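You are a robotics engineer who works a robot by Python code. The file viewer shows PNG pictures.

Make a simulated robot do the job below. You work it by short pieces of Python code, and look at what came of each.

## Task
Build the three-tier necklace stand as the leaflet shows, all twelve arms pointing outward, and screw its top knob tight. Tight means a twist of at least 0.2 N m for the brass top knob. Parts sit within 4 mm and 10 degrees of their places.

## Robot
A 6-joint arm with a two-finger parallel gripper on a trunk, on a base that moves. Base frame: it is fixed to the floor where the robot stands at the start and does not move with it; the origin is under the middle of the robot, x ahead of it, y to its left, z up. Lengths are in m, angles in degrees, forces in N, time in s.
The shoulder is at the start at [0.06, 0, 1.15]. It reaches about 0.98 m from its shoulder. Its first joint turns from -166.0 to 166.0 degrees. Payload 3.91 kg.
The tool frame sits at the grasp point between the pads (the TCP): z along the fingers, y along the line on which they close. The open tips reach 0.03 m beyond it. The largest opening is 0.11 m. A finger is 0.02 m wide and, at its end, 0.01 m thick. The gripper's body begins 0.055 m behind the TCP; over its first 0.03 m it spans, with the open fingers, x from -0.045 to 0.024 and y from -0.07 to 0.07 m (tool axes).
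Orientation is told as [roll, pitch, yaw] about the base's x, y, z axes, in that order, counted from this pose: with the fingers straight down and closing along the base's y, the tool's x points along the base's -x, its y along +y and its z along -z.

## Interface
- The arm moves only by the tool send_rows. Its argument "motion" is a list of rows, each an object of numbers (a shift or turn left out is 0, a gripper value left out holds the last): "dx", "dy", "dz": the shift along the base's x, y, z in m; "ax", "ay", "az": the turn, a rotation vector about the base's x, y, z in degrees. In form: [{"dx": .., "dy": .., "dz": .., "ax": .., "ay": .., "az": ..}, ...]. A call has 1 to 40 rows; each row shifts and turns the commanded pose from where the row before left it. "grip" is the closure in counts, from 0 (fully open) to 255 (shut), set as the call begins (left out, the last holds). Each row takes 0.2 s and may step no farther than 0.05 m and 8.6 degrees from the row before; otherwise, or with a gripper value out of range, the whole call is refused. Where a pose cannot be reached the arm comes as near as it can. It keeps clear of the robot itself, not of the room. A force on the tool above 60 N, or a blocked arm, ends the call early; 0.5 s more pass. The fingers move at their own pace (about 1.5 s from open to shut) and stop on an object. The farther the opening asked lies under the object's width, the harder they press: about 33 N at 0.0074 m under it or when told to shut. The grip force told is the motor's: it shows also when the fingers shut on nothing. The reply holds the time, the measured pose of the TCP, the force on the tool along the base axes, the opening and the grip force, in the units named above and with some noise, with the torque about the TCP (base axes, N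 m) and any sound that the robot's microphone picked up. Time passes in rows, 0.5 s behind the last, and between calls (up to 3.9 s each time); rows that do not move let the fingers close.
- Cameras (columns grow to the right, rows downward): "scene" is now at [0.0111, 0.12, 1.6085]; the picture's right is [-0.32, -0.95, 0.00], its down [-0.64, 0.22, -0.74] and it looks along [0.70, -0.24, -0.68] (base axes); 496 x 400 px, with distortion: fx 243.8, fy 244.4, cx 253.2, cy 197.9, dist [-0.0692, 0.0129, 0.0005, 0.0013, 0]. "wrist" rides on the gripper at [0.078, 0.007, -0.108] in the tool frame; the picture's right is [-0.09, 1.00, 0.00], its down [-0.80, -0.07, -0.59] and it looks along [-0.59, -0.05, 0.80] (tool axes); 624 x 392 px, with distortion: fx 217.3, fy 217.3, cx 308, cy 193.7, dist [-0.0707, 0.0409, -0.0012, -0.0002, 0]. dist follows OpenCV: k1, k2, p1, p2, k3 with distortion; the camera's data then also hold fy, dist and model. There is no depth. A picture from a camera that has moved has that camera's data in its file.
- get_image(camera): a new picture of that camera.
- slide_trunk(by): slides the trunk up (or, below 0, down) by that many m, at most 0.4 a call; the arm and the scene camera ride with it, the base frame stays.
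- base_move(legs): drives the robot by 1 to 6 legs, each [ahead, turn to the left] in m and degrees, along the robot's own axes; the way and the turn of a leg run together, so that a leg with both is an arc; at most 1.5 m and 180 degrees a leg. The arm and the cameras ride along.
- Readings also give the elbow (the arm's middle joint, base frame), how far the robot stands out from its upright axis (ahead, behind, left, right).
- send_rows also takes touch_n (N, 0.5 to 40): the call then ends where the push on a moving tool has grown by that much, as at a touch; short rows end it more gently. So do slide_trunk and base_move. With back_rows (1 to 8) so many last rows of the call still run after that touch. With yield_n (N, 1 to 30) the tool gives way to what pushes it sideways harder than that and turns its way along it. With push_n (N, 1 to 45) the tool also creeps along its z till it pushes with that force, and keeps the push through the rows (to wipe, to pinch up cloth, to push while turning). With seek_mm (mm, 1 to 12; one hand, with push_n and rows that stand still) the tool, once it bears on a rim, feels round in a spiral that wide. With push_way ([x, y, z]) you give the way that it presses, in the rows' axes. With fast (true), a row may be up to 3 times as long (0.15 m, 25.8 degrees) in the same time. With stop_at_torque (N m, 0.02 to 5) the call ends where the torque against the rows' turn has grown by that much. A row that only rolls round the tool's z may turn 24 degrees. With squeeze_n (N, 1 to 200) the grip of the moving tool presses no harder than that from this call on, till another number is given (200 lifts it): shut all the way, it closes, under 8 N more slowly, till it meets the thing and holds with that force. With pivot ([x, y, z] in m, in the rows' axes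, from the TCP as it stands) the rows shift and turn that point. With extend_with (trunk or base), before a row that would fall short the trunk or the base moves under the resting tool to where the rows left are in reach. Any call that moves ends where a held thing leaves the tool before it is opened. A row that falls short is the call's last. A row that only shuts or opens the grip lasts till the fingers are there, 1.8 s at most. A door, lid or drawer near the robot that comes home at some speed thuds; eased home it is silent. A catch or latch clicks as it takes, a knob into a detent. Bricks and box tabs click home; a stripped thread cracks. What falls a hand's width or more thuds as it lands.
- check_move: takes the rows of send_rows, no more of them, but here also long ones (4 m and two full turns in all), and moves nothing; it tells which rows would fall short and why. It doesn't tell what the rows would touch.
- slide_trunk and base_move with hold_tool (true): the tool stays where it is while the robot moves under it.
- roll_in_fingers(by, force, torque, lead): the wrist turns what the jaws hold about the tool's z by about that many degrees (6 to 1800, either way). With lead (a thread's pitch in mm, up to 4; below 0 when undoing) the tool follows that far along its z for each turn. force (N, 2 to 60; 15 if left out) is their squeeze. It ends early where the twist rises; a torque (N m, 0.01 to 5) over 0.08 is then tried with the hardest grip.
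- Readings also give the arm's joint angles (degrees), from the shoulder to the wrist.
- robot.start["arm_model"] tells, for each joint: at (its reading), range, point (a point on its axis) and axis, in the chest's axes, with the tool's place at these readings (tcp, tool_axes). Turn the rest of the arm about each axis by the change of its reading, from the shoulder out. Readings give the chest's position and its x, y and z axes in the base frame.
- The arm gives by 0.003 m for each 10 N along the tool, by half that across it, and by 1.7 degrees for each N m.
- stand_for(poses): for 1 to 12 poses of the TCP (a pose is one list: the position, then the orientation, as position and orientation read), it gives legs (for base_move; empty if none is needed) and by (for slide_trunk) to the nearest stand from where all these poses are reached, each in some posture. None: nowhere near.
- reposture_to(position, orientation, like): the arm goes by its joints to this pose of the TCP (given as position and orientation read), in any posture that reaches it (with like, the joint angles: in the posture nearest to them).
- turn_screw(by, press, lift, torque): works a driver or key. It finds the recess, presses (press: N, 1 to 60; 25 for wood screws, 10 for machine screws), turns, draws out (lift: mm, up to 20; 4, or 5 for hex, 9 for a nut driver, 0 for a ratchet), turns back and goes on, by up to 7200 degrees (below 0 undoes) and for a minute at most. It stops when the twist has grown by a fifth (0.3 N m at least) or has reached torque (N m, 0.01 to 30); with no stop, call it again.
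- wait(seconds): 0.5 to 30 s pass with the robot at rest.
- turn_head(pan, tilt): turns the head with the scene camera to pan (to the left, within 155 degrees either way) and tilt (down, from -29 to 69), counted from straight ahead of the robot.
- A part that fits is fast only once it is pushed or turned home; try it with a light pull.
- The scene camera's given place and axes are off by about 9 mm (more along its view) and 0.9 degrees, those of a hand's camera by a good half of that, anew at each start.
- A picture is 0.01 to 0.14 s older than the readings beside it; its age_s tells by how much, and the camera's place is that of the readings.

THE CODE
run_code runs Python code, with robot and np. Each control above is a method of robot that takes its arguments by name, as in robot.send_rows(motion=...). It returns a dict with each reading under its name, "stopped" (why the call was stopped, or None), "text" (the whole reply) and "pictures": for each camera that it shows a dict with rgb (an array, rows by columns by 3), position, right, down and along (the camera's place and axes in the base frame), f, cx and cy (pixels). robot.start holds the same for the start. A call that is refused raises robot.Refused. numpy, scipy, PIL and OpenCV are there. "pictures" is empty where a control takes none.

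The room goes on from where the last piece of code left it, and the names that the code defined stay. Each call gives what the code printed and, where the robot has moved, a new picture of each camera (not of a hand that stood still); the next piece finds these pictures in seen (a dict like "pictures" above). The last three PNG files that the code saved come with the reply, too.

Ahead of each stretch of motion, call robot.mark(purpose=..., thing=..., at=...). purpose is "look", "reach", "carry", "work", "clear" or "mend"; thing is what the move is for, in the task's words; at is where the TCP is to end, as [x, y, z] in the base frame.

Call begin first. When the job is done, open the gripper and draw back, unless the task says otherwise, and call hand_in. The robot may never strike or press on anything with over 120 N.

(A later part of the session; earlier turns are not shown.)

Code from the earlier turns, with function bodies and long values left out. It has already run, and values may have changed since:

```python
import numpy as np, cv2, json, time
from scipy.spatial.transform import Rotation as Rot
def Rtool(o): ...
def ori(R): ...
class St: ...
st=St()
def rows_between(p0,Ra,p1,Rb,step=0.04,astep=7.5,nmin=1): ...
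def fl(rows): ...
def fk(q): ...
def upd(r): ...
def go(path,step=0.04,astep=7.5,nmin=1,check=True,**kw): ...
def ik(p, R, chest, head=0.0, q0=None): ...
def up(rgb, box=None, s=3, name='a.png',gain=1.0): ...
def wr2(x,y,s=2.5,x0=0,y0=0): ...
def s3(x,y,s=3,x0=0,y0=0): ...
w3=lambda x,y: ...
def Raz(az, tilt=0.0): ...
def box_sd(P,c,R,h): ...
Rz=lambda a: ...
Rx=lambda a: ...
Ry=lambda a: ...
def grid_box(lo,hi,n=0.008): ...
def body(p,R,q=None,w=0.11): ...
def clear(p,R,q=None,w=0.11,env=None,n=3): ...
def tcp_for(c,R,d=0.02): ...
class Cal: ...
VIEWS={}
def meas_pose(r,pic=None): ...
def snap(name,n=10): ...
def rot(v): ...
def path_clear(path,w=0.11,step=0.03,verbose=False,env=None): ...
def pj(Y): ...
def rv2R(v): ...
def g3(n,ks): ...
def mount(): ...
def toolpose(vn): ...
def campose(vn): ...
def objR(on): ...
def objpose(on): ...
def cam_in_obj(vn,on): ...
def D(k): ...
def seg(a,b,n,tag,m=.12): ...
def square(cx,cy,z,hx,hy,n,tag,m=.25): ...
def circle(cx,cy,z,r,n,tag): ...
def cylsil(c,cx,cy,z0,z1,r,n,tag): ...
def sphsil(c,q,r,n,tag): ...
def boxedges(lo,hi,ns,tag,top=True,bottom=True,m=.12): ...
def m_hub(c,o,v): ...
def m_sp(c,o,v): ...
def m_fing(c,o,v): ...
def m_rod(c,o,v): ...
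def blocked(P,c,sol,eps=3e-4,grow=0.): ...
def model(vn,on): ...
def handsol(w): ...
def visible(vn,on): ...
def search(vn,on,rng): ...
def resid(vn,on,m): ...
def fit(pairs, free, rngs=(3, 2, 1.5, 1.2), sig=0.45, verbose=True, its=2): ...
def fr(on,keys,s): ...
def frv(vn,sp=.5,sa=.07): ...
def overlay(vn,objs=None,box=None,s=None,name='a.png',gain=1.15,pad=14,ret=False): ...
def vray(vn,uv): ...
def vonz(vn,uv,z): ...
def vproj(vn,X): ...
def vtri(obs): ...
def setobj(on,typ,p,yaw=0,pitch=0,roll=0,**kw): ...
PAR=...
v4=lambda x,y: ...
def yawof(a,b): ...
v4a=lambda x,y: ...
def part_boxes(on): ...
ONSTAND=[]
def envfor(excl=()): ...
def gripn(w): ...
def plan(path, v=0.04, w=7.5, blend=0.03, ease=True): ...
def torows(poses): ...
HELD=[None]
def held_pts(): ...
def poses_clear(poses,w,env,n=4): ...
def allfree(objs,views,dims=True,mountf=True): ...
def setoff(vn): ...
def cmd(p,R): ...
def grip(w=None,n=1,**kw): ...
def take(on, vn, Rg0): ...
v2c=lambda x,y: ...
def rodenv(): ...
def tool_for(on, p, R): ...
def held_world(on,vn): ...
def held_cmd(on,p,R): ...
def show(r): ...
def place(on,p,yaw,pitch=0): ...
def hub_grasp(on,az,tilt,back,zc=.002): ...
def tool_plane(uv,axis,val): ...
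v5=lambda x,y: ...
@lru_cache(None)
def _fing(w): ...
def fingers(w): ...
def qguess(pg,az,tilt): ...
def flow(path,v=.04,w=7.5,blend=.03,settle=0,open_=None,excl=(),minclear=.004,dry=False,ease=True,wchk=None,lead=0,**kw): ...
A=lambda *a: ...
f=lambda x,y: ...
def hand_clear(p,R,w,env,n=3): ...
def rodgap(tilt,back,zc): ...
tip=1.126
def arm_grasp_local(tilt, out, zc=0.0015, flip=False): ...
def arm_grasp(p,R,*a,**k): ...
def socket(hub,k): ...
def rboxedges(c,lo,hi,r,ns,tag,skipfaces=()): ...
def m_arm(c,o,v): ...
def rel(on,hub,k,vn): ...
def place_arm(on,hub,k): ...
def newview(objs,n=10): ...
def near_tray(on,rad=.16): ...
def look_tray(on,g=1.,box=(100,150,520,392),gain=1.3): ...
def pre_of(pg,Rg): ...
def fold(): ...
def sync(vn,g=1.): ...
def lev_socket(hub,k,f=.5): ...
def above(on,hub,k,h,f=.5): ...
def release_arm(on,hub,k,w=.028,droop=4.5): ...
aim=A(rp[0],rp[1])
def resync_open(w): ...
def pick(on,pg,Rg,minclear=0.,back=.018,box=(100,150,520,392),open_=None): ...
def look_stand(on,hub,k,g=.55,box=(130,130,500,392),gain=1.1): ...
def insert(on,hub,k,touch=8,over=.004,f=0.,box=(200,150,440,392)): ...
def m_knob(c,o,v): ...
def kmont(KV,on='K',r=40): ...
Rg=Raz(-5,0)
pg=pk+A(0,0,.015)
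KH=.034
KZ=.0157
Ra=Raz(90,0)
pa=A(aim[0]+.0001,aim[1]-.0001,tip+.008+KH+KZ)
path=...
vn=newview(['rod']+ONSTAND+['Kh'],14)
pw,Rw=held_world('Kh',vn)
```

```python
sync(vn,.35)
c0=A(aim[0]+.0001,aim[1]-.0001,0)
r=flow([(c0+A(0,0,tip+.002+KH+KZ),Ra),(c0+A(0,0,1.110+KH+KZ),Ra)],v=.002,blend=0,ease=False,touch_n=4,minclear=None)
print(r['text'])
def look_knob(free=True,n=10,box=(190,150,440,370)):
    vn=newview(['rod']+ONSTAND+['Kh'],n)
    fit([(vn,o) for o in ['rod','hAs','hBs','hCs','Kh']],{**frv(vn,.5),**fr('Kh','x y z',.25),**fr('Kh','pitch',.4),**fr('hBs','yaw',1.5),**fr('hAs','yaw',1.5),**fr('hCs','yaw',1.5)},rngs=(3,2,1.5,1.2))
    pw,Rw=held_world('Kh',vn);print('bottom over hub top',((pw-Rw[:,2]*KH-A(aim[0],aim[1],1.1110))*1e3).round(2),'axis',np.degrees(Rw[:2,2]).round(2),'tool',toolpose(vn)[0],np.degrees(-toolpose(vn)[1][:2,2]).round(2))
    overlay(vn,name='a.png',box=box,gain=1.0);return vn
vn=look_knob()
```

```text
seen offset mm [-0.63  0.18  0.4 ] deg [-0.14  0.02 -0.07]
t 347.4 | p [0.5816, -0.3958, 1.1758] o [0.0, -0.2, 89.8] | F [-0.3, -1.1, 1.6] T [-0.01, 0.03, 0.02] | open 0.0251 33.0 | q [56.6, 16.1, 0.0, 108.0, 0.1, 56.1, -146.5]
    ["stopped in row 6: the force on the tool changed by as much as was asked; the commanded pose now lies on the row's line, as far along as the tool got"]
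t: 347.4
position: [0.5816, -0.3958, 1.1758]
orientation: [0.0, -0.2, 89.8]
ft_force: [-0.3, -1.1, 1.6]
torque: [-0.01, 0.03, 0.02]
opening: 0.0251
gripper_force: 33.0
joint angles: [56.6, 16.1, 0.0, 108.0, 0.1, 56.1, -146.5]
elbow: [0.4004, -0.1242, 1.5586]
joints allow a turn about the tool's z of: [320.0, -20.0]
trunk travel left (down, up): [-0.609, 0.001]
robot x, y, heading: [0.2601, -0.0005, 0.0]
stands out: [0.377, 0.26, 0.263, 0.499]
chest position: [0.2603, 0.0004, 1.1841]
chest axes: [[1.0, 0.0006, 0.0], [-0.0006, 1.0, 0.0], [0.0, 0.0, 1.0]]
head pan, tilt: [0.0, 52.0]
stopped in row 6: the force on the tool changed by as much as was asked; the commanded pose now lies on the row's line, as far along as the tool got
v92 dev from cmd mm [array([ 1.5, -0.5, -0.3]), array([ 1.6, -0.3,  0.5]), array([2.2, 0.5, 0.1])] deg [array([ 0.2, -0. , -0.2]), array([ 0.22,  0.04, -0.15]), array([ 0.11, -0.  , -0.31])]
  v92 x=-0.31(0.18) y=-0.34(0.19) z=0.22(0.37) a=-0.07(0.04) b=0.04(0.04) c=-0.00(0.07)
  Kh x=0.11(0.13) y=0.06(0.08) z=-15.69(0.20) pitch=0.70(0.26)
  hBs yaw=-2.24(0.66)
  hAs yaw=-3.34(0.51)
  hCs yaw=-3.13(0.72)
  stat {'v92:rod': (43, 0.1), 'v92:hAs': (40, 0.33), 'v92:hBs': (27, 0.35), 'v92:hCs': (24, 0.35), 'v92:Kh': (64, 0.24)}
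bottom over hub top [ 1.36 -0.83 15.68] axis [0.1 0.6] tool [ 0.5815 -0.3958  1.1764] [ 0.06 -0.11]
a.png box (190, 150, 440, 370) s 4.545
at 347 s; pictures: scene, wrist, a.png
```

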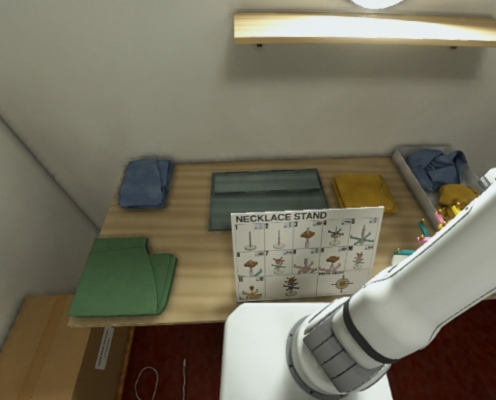

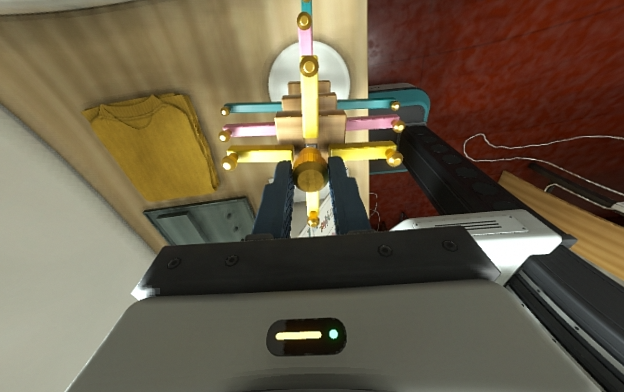

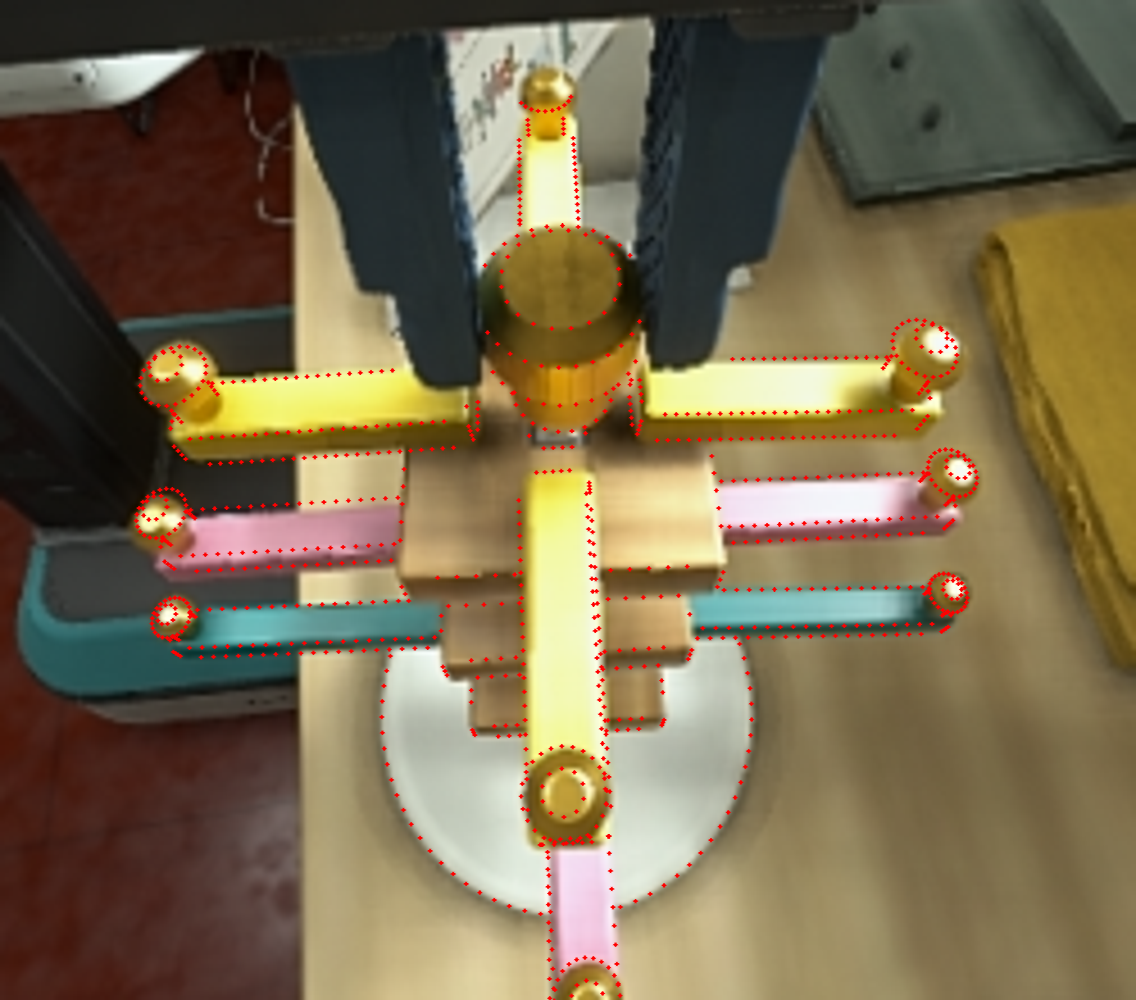

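```python
robot.mark(purpose='work',thing='brass top knob',at=[.58,-.3953,1.161])
sync(vn,.85)
z0=st.p[2]
r=flow([(c0+A(0,0,z0+.0004),Ra),(c0+A(0,0,z0+.0003),Ra),(c0+A(0,0,1.110+KH+KZ),Ra)],v=.0012,blend=0,ease=False,touch_n=4,minclear=None)
vn=look_knob()
```

```text
seen offset mm [ 1.4  -0.51  0.23] deg [ 0.11  0.06 -0.22]
t 350.4 | p [0.5798, -0.3949, 1.166] o [0.1, -0.3, 90.2] | F [-0.9, 0.4, -0.6] T [0.06, 0.07, -0.02] | open 0.025 33.1 | q [56.8, 16.8, 0.0, 108.9, 0.1, 54.6, -147.1]
    ["stopped in row 12: the force on the tool changed by as much as was asked; the commanded pose now lies on the row's line, as far along as the tool got"]
v93 dev from cmd mm [array([-0.3,  0.4,  0.1]), array([-0.3, -0.5, -0.2]), array([ 0.1, -0. , -1.5])] deg [array([0.3, 0.1, 0.2]), array([0.31, 0.1 , 0.25]), array([0.17, 0.06, 0.38])]
  v93 x=-0.02(0.19) y=-0.43(0.18) z=-0.04(0.38) a=-0.05(0.04) b=0.02(0.04) c=0.00(0.07)
  Kh x=0.09(0.13) y=0.06(0.08) z=-15.73(0.20) pitch=0.86(0.26)
  hBs yaw=-3.13(0.60)
  hAs yaw=-4.00(0.52)
  hCs yaw=-3.33(0.66)
  stat {'v93:rod': (43, 0.09), 'v93:hAs': (35, 0.41), 'v93:hBs': (27, 0.3), 'v93:hCs': (25, 0.3), 'v93:Kh': (65, 0.3)}
bottom over hub top [-0.27 -0.73  4.7 ] axis [0.13 0.65] tool [ 0.5799 -0.3957  1.1654] [ 0.1  -0.21]
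a.png box (190, 150, 440, 370) s 4.545
at 350 s; pictures: scene, wrist, a.png
```

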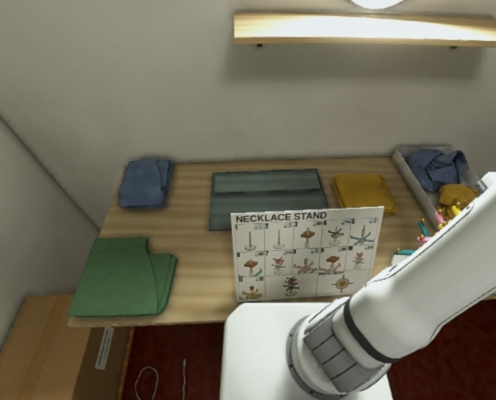

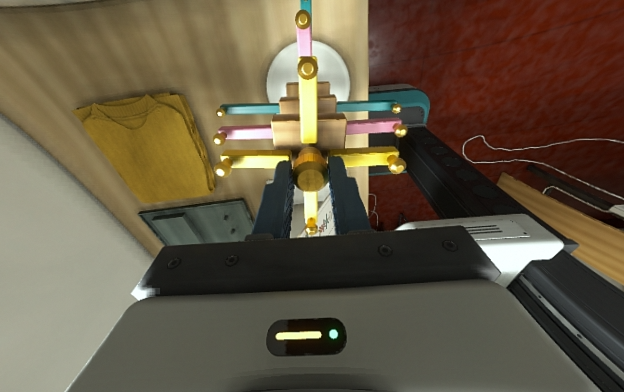

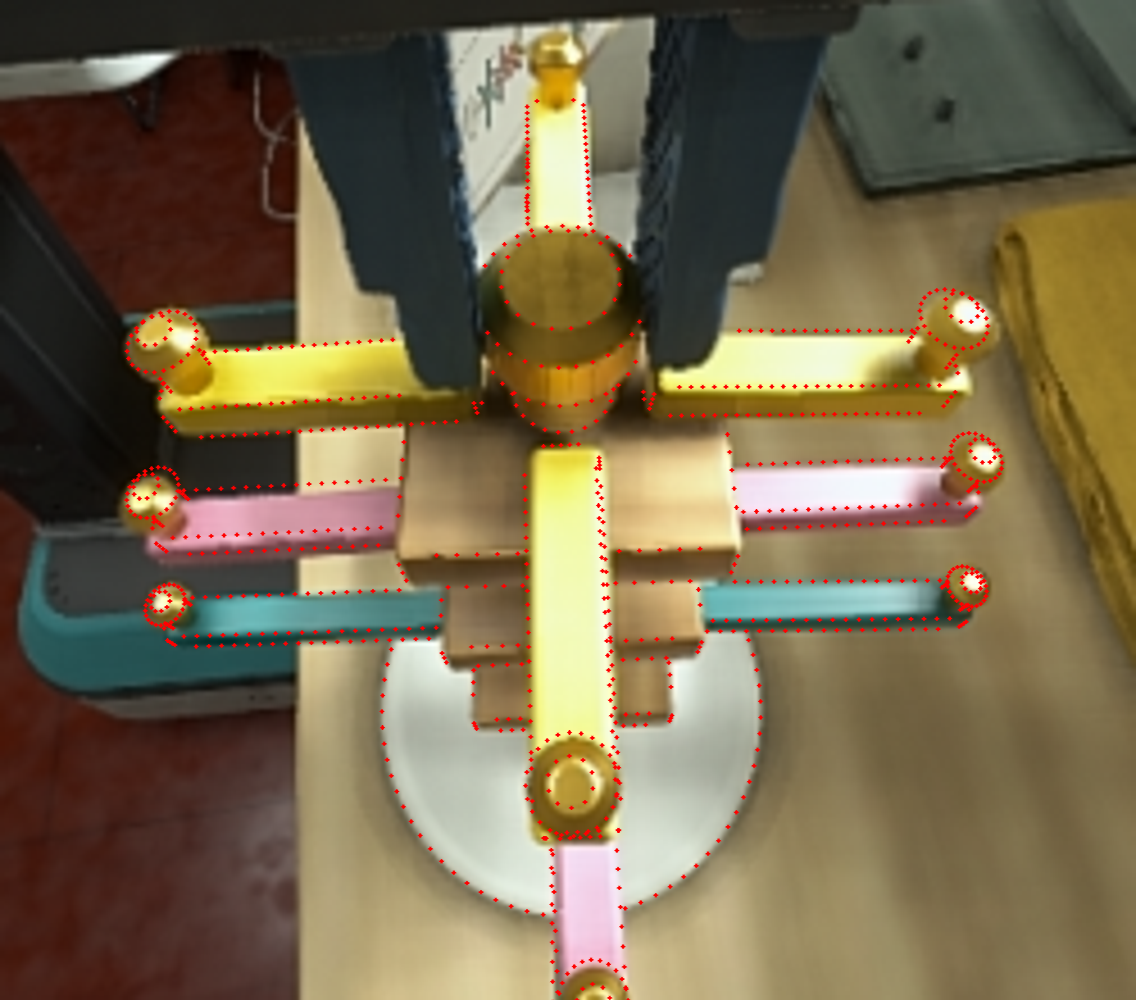

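```python
def toolz():
    ps,Rs=meas_pose(st.last);return Rot.from_matrix(np.array(Rs)).mean().as_matrix()[:,2]
def rollrows(steps,dz=0.):
    z=toolz();return [dict(ax=float(a*z[0]),ay=float(a*z[1]),az=float(a*z[2]),dz=float(dz*abs(a)/sum(map(abs,steps)))) for a in steps]
def resync():
    ps,Rs=meas_pose(st.last);st.p=.6*ps[0]+.4*ps[1];st.R=Rot.from_matrix(np.array(Rs)).mean().as_matrix()
steps=[12]+[23.8]*12+[12]
rows=rollrows(steps);print(toolz(),robot.check_move(motion=rows)['text'])
r=robot.send_rows(motion=rows,push_n=4,stop_at_torque=.15);upd(r);print(r['text']);resync()
vn=look_knob()
```

```text
[-0.0017  0.0053 -1.    ] every row is in reach
t: 354.1
position: [0.5796, -0.3946, 1.165]
orientation: [-0.2, 0.0, 140.4]
ft_force: [-3.3, 0.9, 2.3]
torque: [0.03, 0.04, 0.04]
opening: 0.025
gripper_force: 33.5
joint angles: [56.8, 16.7, 0.0, 109.2, 0.2, 54.0, 162.6]
elbow: [0.403, -0.1246, 1.5589]
joints allow a turn about the tool's z of: [10.0, -330.0]
trunk travel left (down, up): [-0.609, 0.001]
robot x, y, heading: [0.2601, -0.0005, 0.0]
stands out: [0.4, 0.26, 0.263, 0.475]
chest position: [0.2604, -0.0, 1.1836]
chest axes: [[1.0, 0.0006, 0.0005], [-0.0006, 1.0, -0.0002], [-0.0005, 0.0002, 1.0]]
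head pan, tilt: [0.0, 52.0]
v94 dev from cmd mm [array([-0.2,  0.5,  0. ]), array([ 0.3, -0.7, -0.1]), array([ 0.6,  0.2, -1.1])] deg [array([ 0.07,  0.03, -0.05]), array([-0.07, -0.03,  0.05]), array([-0.11, -0.08,  0.16])]
  v94 x=0.10(0.18) y=-0.52(0.17) z=0.21(0.41) a=-0.04(0.04) b=-0.06(0.04) c=-0.00(0.07)
  Kh x=0.10(0.13) y=0.09(0.08) z=-15.71(0.20) pitch=0.67(0.26)
  hBs yaw=-2.65(0.54)
  hAs yaw=-3.86(0.33)
  hCs yaw=-3.52(0.90)
  stat {'v94:rod': (29, 0.1), 'v94:hAs': (46, 0.39), 'v94:hBs': (32, 0.31), 'v94:hCs': (31, 0.46), 'v94:Kh': (65, 0.34)}
bottom over hub top [ 0.42 -0.58  4.13] axis [-0.74  0.46] tool [ 0.5801 -0.3955  1.1648] [-0.24 -0.01]
a.png box (190, 150, 440, 370) s 4.545
at 354 s; pictures: scene, wrist, a.png
```

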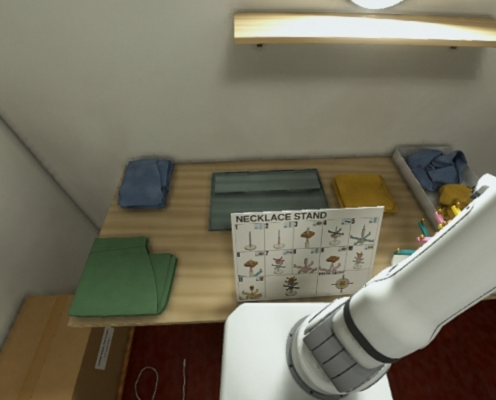

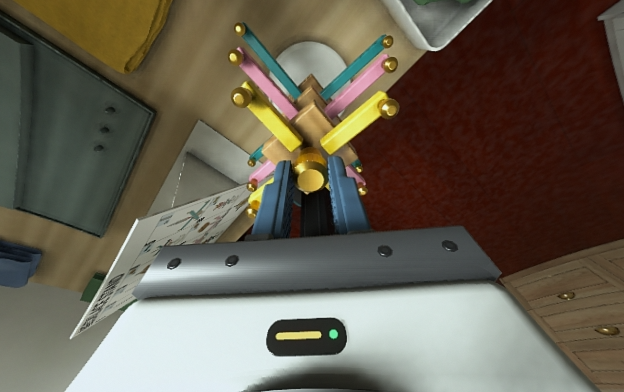

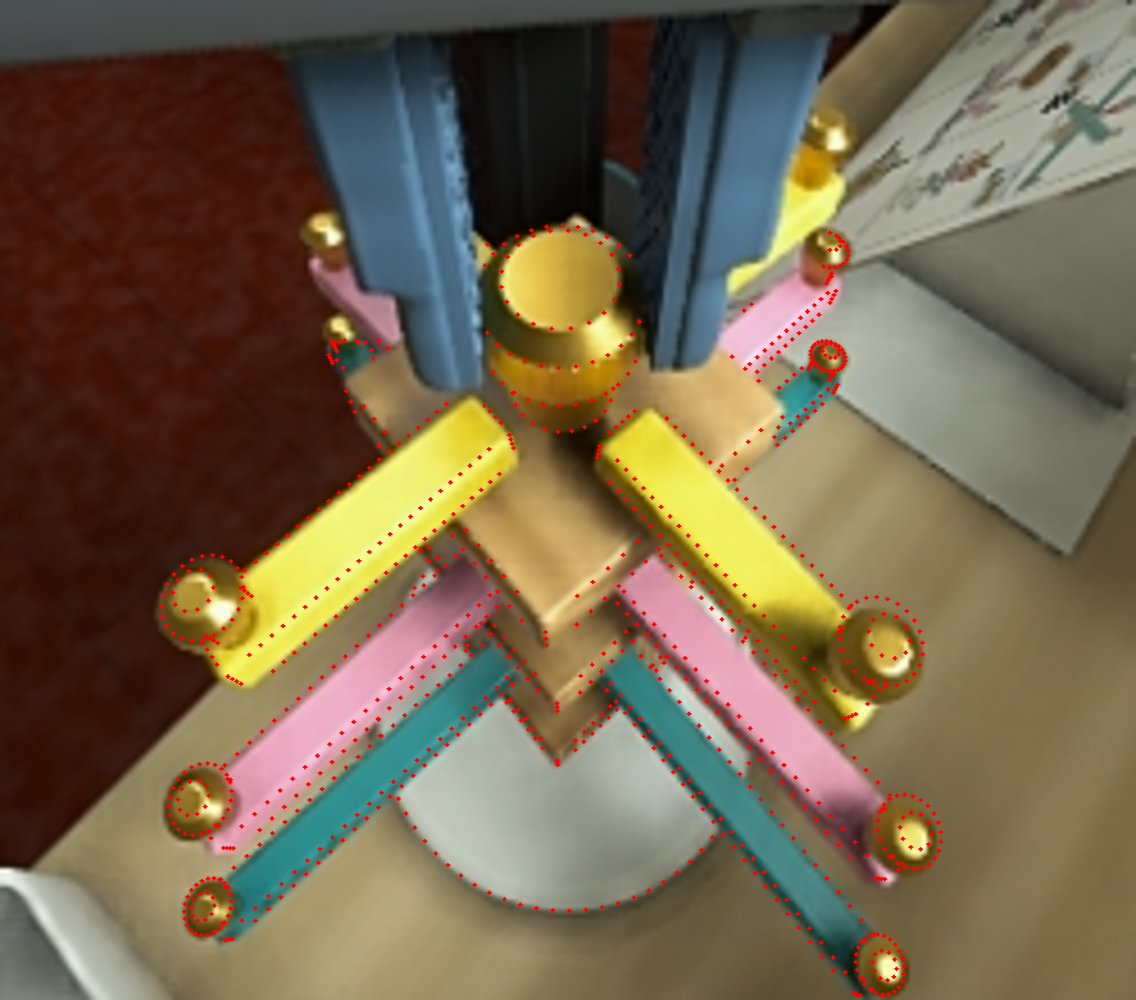

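```python
r=robot.roll_in_fingers(by=1800,lead=1.0,force=15);upd(r);print(r['text']);resync()
vn=newview(['rod']+ONSTAND,10)
setobj('Ks','knob',A(.5801,-.3953,1.1452),0,0,0);VIEWS[vn]['objs'].append('Ks')
fit([(vn,o) for o in ['rod','hAs','hBs','hCs','Ks']],{**frv(vn,.5),**fr('Ks','x y',.2),**fr('Ks','z',3.),**fr('hBs','yaw',1.5),**fr('hAs','yaw',1.5),**fr('hCs','yaw',1.5)},rngs=(4,3,2,1.5,1.2))
overlay(vn,name='a.png',box=(190,150,440,370),gain=1.0)
```

```text
t: 421.0
position: [0.58, -0.3955, 1.1605]
orientation: [0.0, 0.9, 149.5]
ft_force: [-0.4, 0.2, 0.3]
mean force: [-0.06, 0.06, -0.03]
torque: [-0.01, 0.01, 0.01]
opening: 0.0391
gripper_force: 0.1
joint angles: [57.0, 16.6, 0.0, 110.1, 0.6, 52.5, 153.3]
elbow: [0.403, -0.1272, 1.5546]
trunk travel left (down, up): [-0.609, 0.001]
robot x, y, heading: [0.2601, -0.0005, 0.0]
stands out: [0.407, 0.26, 0.263, 0.464]
chest position: [0.2594, 0.0001, 1.1846]
chest axes: [[1.0, 0.0006, 0.0], [-0.0006, 1.0, 0.0], [0.0, 0.0, 1.0]]
head pan, tilt: [0.0, 52.0]
fingers rolled: 1070.0
strokes: 7
v95 dev from cmd mm [array([ 0.3, -0. , -0.1]), array([-0.4,  0.1,  0.1]), array([ 0.5,  0.8, -1.6])] deg [array([-0.03,  0.03,  0.08]), array([ 0.03, -0.03, -0.08]), array([ 0.02, -0.1 , -0.01])]
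  v95 x=0.18(0.16) y=-0.12(0.15) z=0.09(0.40) a=0.00(0.04) b=-0.04(0.04) c=0.00(0.07)
  Ks x=580.03(0.16) y=-395.32(0.14) z=1145.64(0.46)
  hBs yaw=-2.46(0.55)
  hAs yaw=-3.66(0.37)
  hCs yaw=-4.84(0.79)
  stat {'v95:rod': (26, 0.14), 'v95:hAs': (41, 0.28), 'v95:hBs': (31, 0.58), 'v95:hCs': (29, 0.53), 'v95:Ks': (89, 0.3)}
a.png box (190, 150, 440, 370) s 4.545
at 421 s; pictures: scene, wrist, a.png
```

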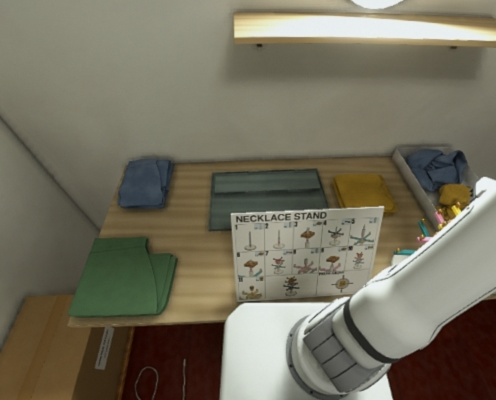

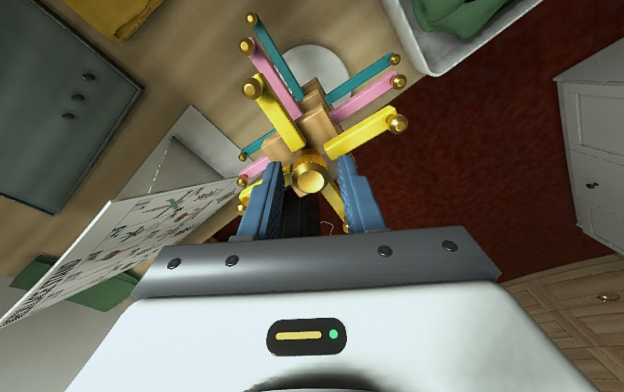

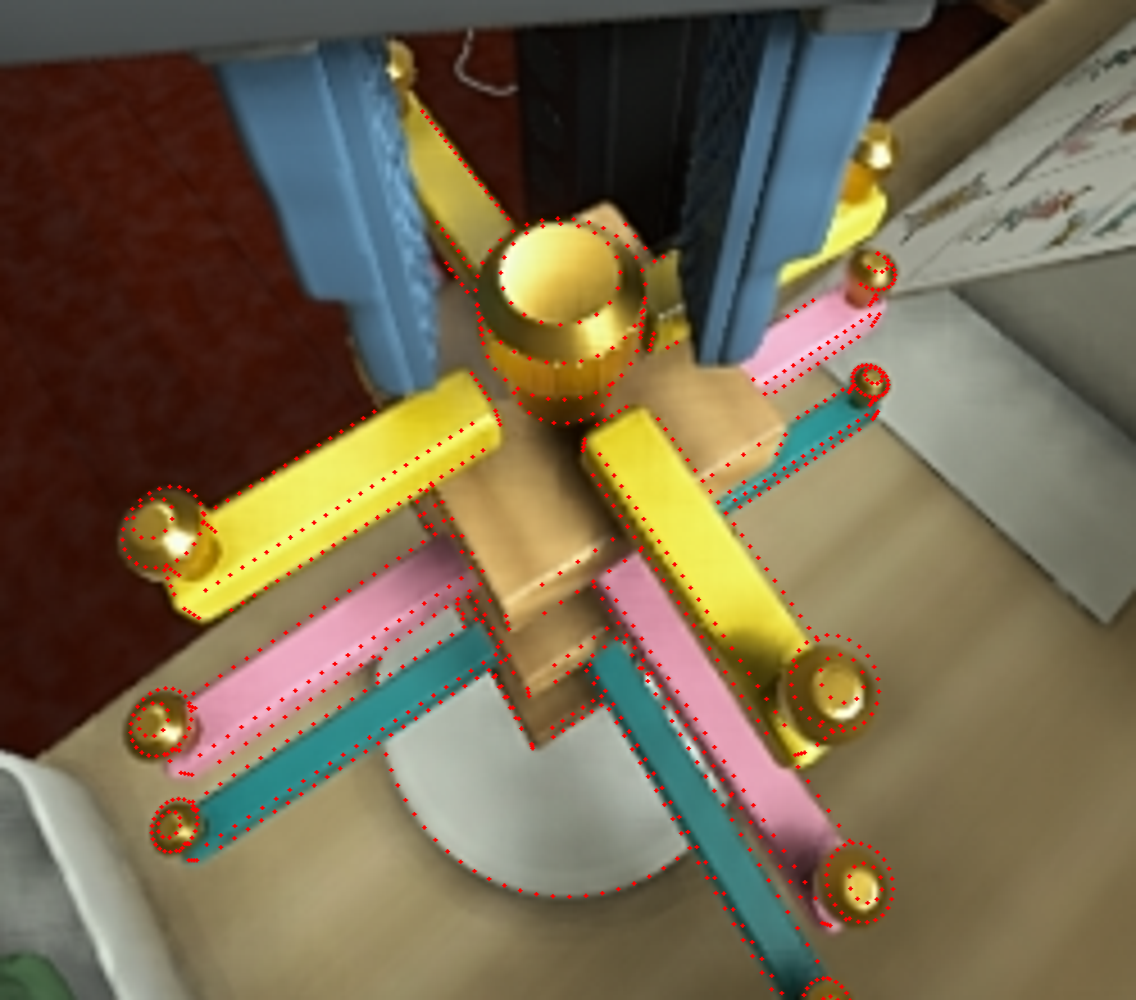

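```python
print({k:v for k,v in r.items() if k not in('text','pictures')})
r=robot.roll_in_fingers(by=720,lead=1.0,force=15);upd(r);print(r['text']);resync()
def look_done(n=10,box=(190,150,440,370)):
    vn=newview(['rod']+ONSTAND+['Ks'],n)
    fit([(vn,o) for o in ['rod','hAs','hBs','hCs','Ks']],{**frv(vn,.5),**fr('Ks','x y',.2),**fr('Ks','z',3.),**fr('hBs','yaw',1.5),**fr('hAs','yaw',1.5),**fr('hCs','yaw',1.5)},rngs=(4,3,2,1.5,1.2))
    overlay(vn,name='a.png',box=box,gain=1.0);return vn
vn=look_done()
```

```text
{'stopped': None, 't': 421.0, 'position': [0.58, -0.3955, 1.1605], 'orientation': [0.0, 0.9, 149.5], 'ft_force': [-0.4, 0.2, 0.3], 'mean force': [-0.06, 0.06, -0.03], 'torque': [-0.01, 0.01, 0.01], 'opening': 0.0391, 'gripper_force': 0.1, 'joint angles': [57.0, 16.6, 0.0, 110.1, 0.6, 52.5, 153.3], 'elbow': [0.403, -0.1272, 1.5546], 'trunk travel left (down, up)': [-0.609, 0.001], 'robot x, y, heading': [0.2601, -0.0005, 0.0], 'stands out': [0.407, 0.26, 0.263, 0.464], 'chest position': [0.2594, 0.0001, 1.1846], 'chest axes': [[1.0, 0.0006, 0.0], [-0.0006, 1.0, 0.0], [0.0, 0.0, 1.0]], 'head pan, tilt': [0.0, 52.0], 'fingers rolled': 1070.0, 'strokes': 7}
t: 456.6
position: [0.5785, -0.3943, 1.1594]
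orientation: [-0.2, -0.2, -54.2]
ft_force: [0.6, 1.0, 0.2]
mean force: [0.15, -0.1, 0.48]
torque: [-0.01, -0.01, 0.02]
opening: 0.0392
gripper_force: 0.0
joint angles: [56.7, 16.7, 0.0, 110.0, -0.1, 53.0, -2.4]
elbow: [0.4033, -0.1271, 1.5527]
trunk travel left (down, up): [-0.609, 0.001]
robot x, y, heading: [0.2601, -0.0005, 0.0]
stands out: [0.378, 0.26, 0.263, 0.452]
chest position: [0.2594, 0.0001, 1.1846]
chest axes: [[1.0, 0.0006, 0.0], [-0.0006, 1.0, 0.0], [0.0, 0.0, 1.0]]
head pan, tilt: [0.0, 52.0]
fingers rolled: 144.0
strokes: 5
stopped: it turns too hard, or the strokes slip, at about 0.52 N m
v96 dev from cmd mm [array([-0.2, -0. , -0.4]), array([0.3, 0.1, 0.6]), array([ 1. , -0.1, -1.1])] deg [array([0.01, 0.07, 0.02]), array([-0.01, -0.07, -0.02]), array([ 0.13, -0.04, -0.07])]
  v96 x=0.08(0.15) y=0.24(0.16) z=0.12(0.38) a=0.03(0.04) b=-0.01(0.04) c=0.00(0.07)
  Ks x=580.00(0.14) y=-395.36(0.16) z=1144.28(0.44)
  hBs yaw=-2.37(0.60)
  hAs yaw=-5.54(0.39)
  hCs yaw=-3.71(0.71)
  stat {'v96:rod': (29, 0.06), 'v96:hAs': (44, 0.33), 'v96:hBs': (24, 0.49), 'v96:hCs': (31, 0.22), 'v96:Ks': (74, 0.24)}
a.png box (190, 150, 440, 370) s 4.545
at 457 s; pictures: scene, wrist, a.png
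```

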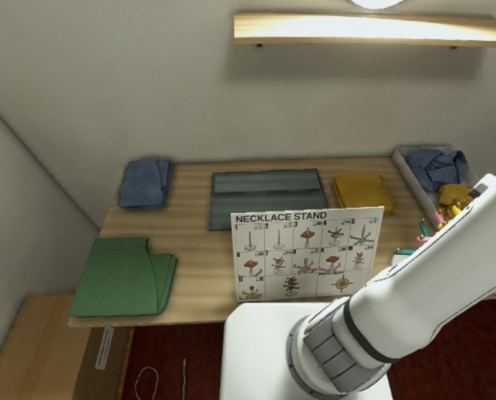

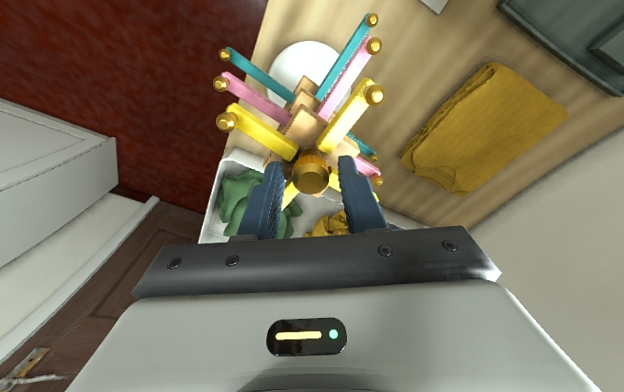

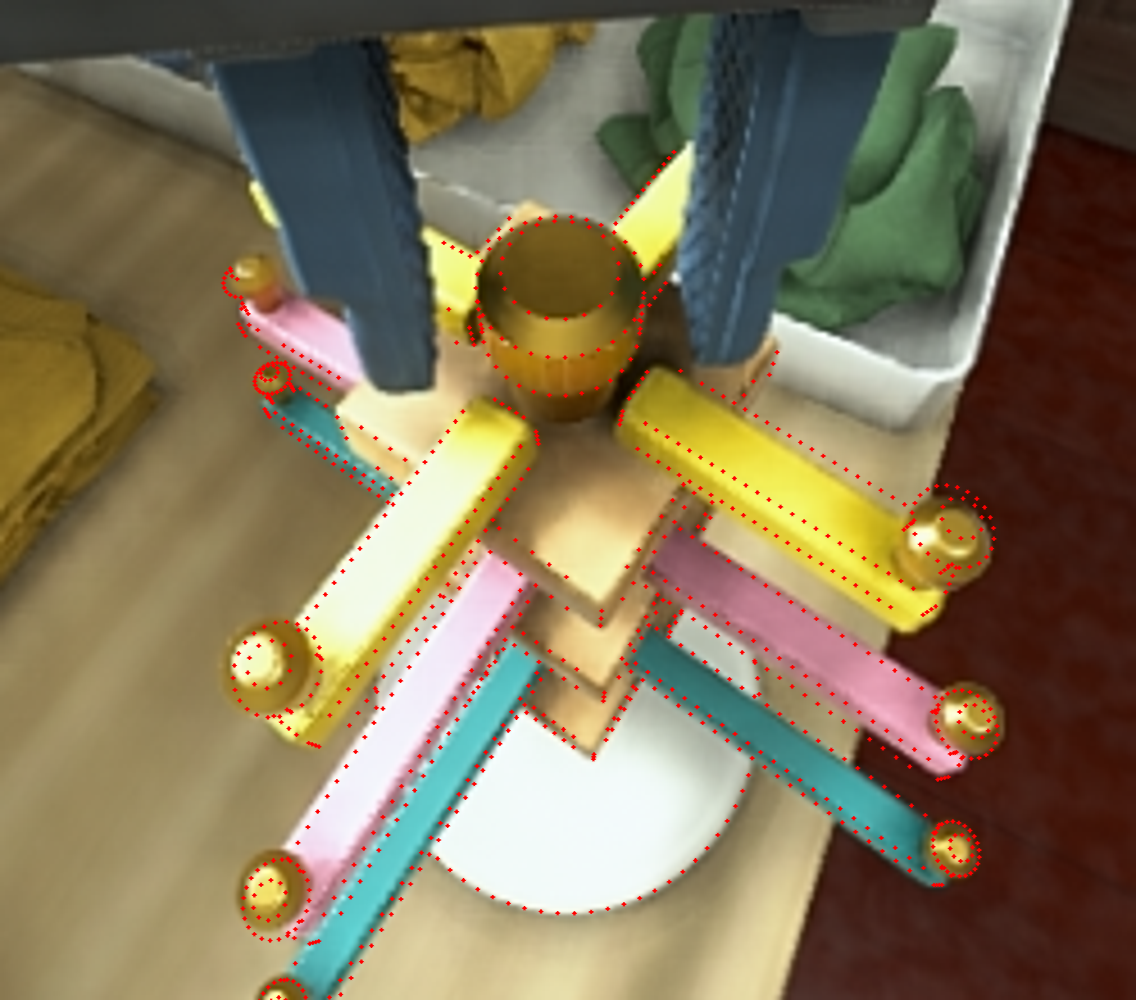

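```python
HELD[0]=None
if 'Ks' not in ONSTAND: ONSTAND.append('Ks')
pe=A(.66,-.20,1.26);Re=Raz(-100,10)
path=[(st.p+A(0,0,.06),st.R),(pe,Re)]
flow(path,v=.04,w=7,blend=.025,excl=['Ks'],dry=True,wchk=.039)
robot.mark(purpose='clear',thing='brass top knob',at=pe.tolist())
flow(path,v=.04,w=7,blend=.025,excl=['Ks'],settle=2,open_=.11)
vn=newview(['rod']+ONSTAND,16)
fit([(vn,o) for o in ['rod','hAs','hBs','hCs','Ks']],{**frv(vn,.8,.15),**fr('hBs','yaw',1.5),**fr('hAs','yaw',1.5),**fr('hCs','yaw',1.5)},rngs=(3,2,1.5,1.2))
uv=A(623,391,0)[:2]-vproj(vn,A(.58,-.395,1.02))[0];b=(int(uv[0]-110),int(uv[1]-85),int(uv[0]+110),int(uv[1]+85))
overlay(vn,name='a.png',box=b,gain=1.0)
overlay(vn,objs=[],name='b.png',box=b,gain=1.0)
```

```text
clear [(0.0157, ('fing', 'Y3s_0'), (0.579, -0.394, 1.169)), (0.0164, ('fing', 'Y4s_0'), (0.579, -0.394, 1.169)), (0.0166, ('fing', 'Y2s_0'), (0.579, -0.394, 1.169)), (0.0167, ('fing', 'Y1s_0'), (0.579, -0.394, 1.169))] 
  rows 10 qmin [ 26.  -1.   0. 106. -11.  54.  -2.] qmax [ 57.  16.   0. 116.  -0.  63.  79.] max dq/row [ 5.  3.  0.  3.  2.  5. 12.]
clear [(0.0234, ('fing', 'Y3s_2'), (0.579, -0.394, 1.169)), (0.0254, ('fing', 'Y3s_3'), (0.579, -0.394, 1.169)), (0.0258, ('fing', 'Y2s_2'), (0.579, -0.394, 1.169)), (0.0274, ('fing', 'Y3s_0'), (0.579, -0.394, 1.169))] 
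  rows 10 qmin [ 26.  -1.   0. 106. -11.  54.  -2.] qmax [ 57.  16.   0. 116.  -0.  63.  79.] max dq/row [ 5.  3.  0.  3.  2.  5. 12.]
t 459.4 | p [0.662, -0.1994, 1.2603] o [0.1, -10.1, -100.2] | F [0.5, 0.0, -0.4] T [-0.02, 0.01, 0.01] | open 0.1099 0.1 | q [25.3, -0.7, 0.0, 115.7, -10.9, 62.7, 79.7]
    ['mean force: [0.12, 0.22, -0.07]']
v97 dev from cmd mm [array([2. , 0.6, 0.3]), array([1.8, 0.6, 0.4]), array([3.2, 0.6, 0.1])] deg [array([-0.12, -0.08, -0.18]), array([-0.06, -0.07, -0.17]), array([ 0.05, -0.13, -0.  ])]
  v97 x=-0.33(0.53) y=0.25(0.61) z=-0.33(0.42) a=0.02(0.07) b=-0.01(0.06) c=-0.06(0.13)
  hBs yaw=-2.55(0.92)
  hAs yaw=-5.24(0.86)
  hCs yaw=-3.42(0.96)
  stat {'v97:rod': (60, 0.14), 'v97:hAs': (44, 0.34), 'v97:hBs': (46, 0.48), 'v97:hCs': (40, 0.38), 'v97:Ks': (20, 0.41)}
a.png box (219, 126, 439, 296) s 5.882
b.png box (219, 126, 439, 296) s 5.882
at 459 s; pictures: scene, wrist, a.png, b.png
```

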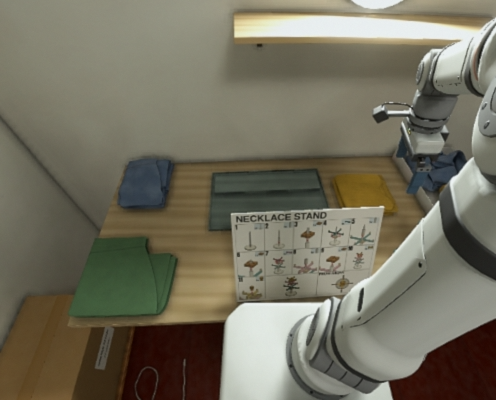

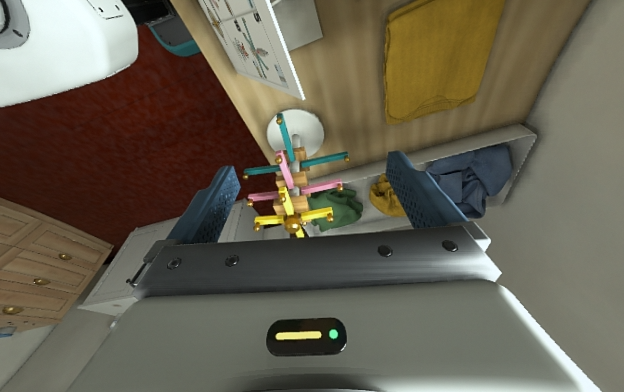

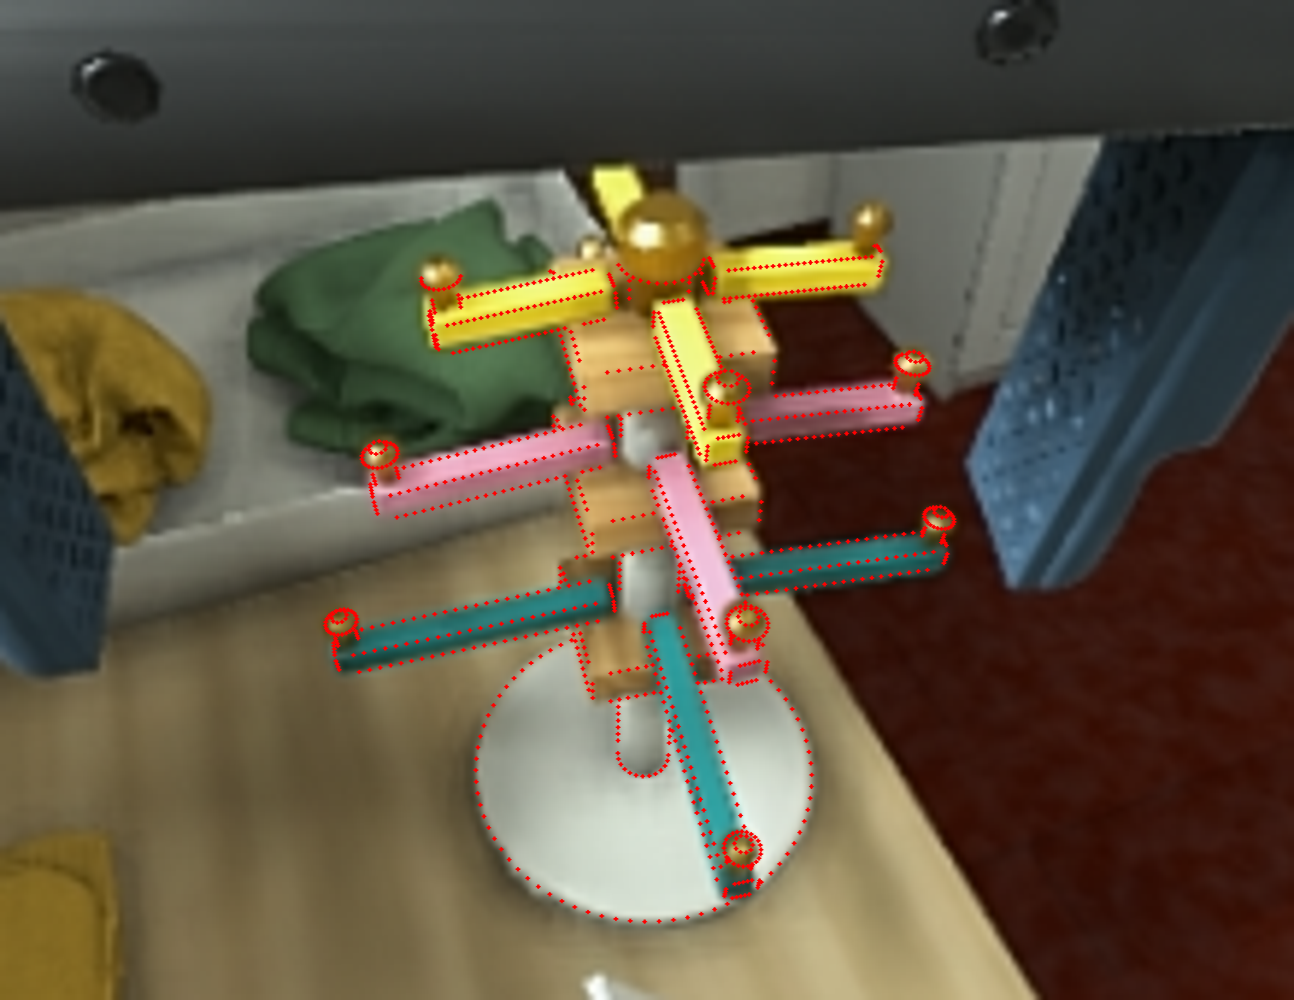

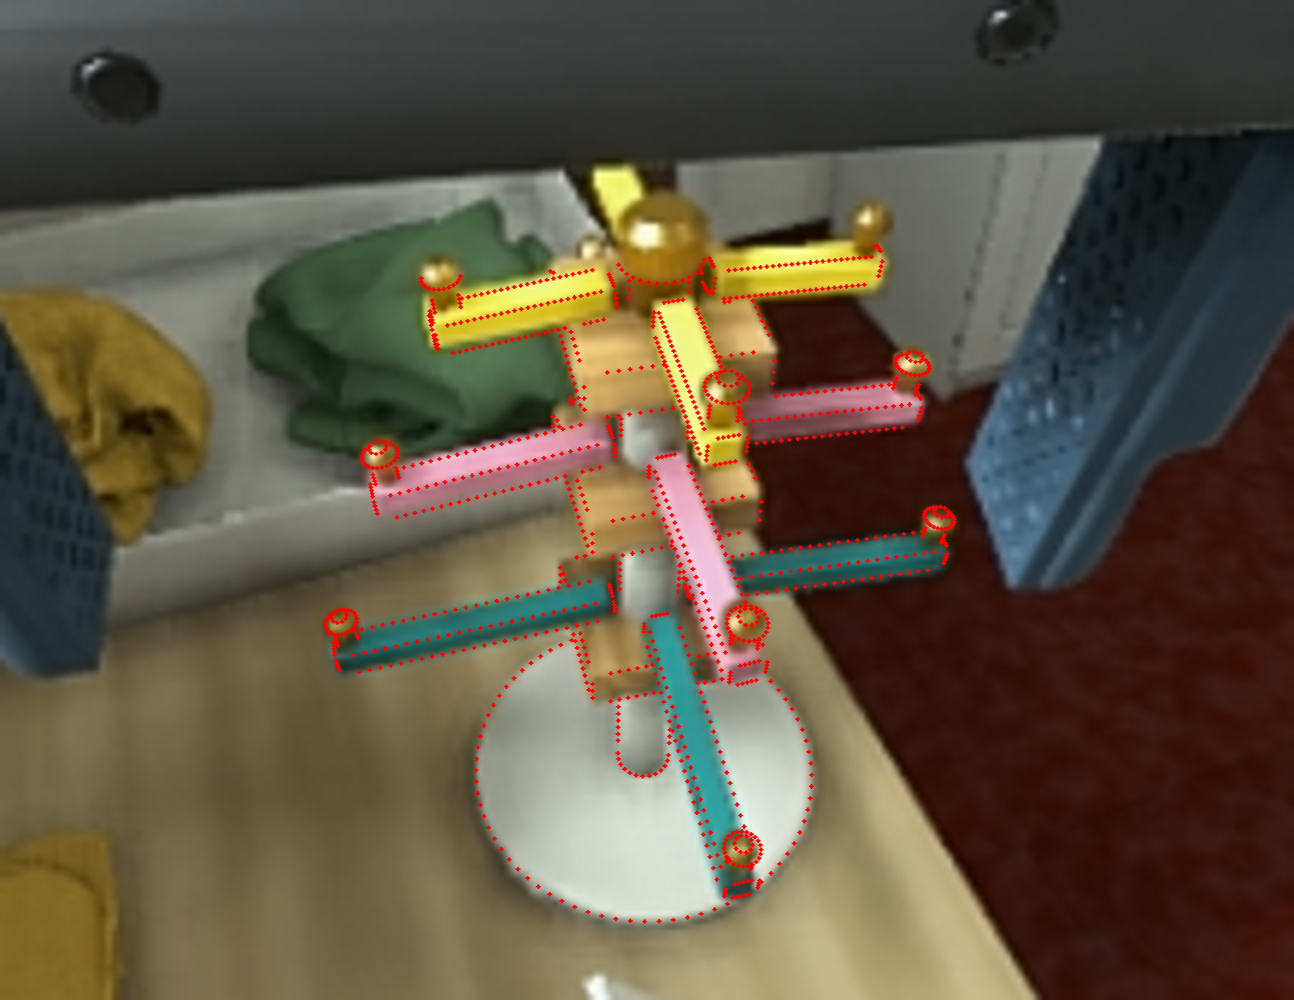

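```python
ARMS={'T3s':('hCs',0),'T1s':('hCs',1),'T4s':('hCs',2),'T2s':('hCs',3),'P1s':('hBs',0),'P3s':('hBs',1),'P2s':('hBs',2),'P4s':('hBs',3),'Y2s':('hAs',0),'Y1s':('hAs',1),'Y3s':('hAs',2),'Y4s':('hAs',3)}
for on,(hub,k) in ARMS.items():
    vs=['v96','v97'] if hub=='hAs' else ['v93','v95','v96','v97']
    if hub=='hAs':
        p,R=socket(hub,k);p=p+R[:,0]*.0005
        PAR[on+'.x'],PAR[on+'.y']=p[0]*1e3,p[1]*1e3;PAR[on+'.yaw']=PAR[hub+'.yaw']+90*k
    try: fit([(v,on) for v in vs],{**fr(on,'x y z',.7),**fr(on,'yaw pitch',2.)},rngs=(2.5,2,1.5,1.2),verbose=False)
    except Exception as e: print(on,'fit failed',e)
    p,R=objpose(on);Rk=Rz(-4.05+90*k);p0=A(.5801,-.3953,PAR[hub+'.z']/1e3)+Rk@A(.02,0,0)
    print(on,'peg offset mm',(Rk.T@(p-p0)*1e3).round(1),'yaw/pitch/roll',Rot.from_matrix(Rk.T@R).as_euler('ZYX',degrees=True).round(1))
print({h:(round(PAR[h+'.z'],1),round(PAR[h+'.yaw'],1)) for h in ('hCs','hBs','hAs')},round(PAR['Ks.z']-34,1))
```

```text
T3s peg offset mm [ 0.3 -0.6  0.3] yaw/pitch/roll [-0.1  3.7 -0. ]
T1s peg offset mm [ 0.4 -0.3  0.4] yaw/pitch/roll [ 0.1  3.1 -0. ]
T4s peg offset mm [0.8 0.3 0.5] yaw/pitch/roll [0.  4.6 0. ]
T2s peg offset mm [1.  0.5 0.9] yaw/pitch/roll [-0.1  4.6  0. ]
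P1s peg offset mm [0.4 0.2 0.5] yaw/pitch/roll [1.1 3.7 0. ]
P3s peg offset mm [ 0.3  0.5 -0.2] yaw/pitch/roll [1.7 3.5 1.6]
P2s peg offset mm [ 0.7  0.8 -0.2] yaw/pitch/roll [ 1.3  4.8 -0. ]
P4s peg offset mm [0.3 1.1 0.2] yaw/pitch/roll [ 1.3  5.8 -0. ]
Y2s peg offset mm [ 1.2 -0.2  0.8] yaw/pitch/roll [-1.9  3.2  0. ]
Y1s peg offset mm [ 0.8 -0.   0.7] yaw/pitch/roll [-0.7  3.6  0. ]
Y3s peg offset mm [ 0.8 -1.2  1.8] yaw/pitch/roll [0.2 4.  0.8]
Y4s peg offset mm [ 0.7 -0.1  1.8] yaw/pitch/roll [-1.1  3.8  2.3]
{'hCs': (965.5, -3.4), 'hBs': (1048.8, -2.5), 'hAs': (1110.8, -5.2)} 1110.3
at 459 s; pictures: none, as the robot has not moved
```

Request:
hand_in()

```text
Handed in.
```

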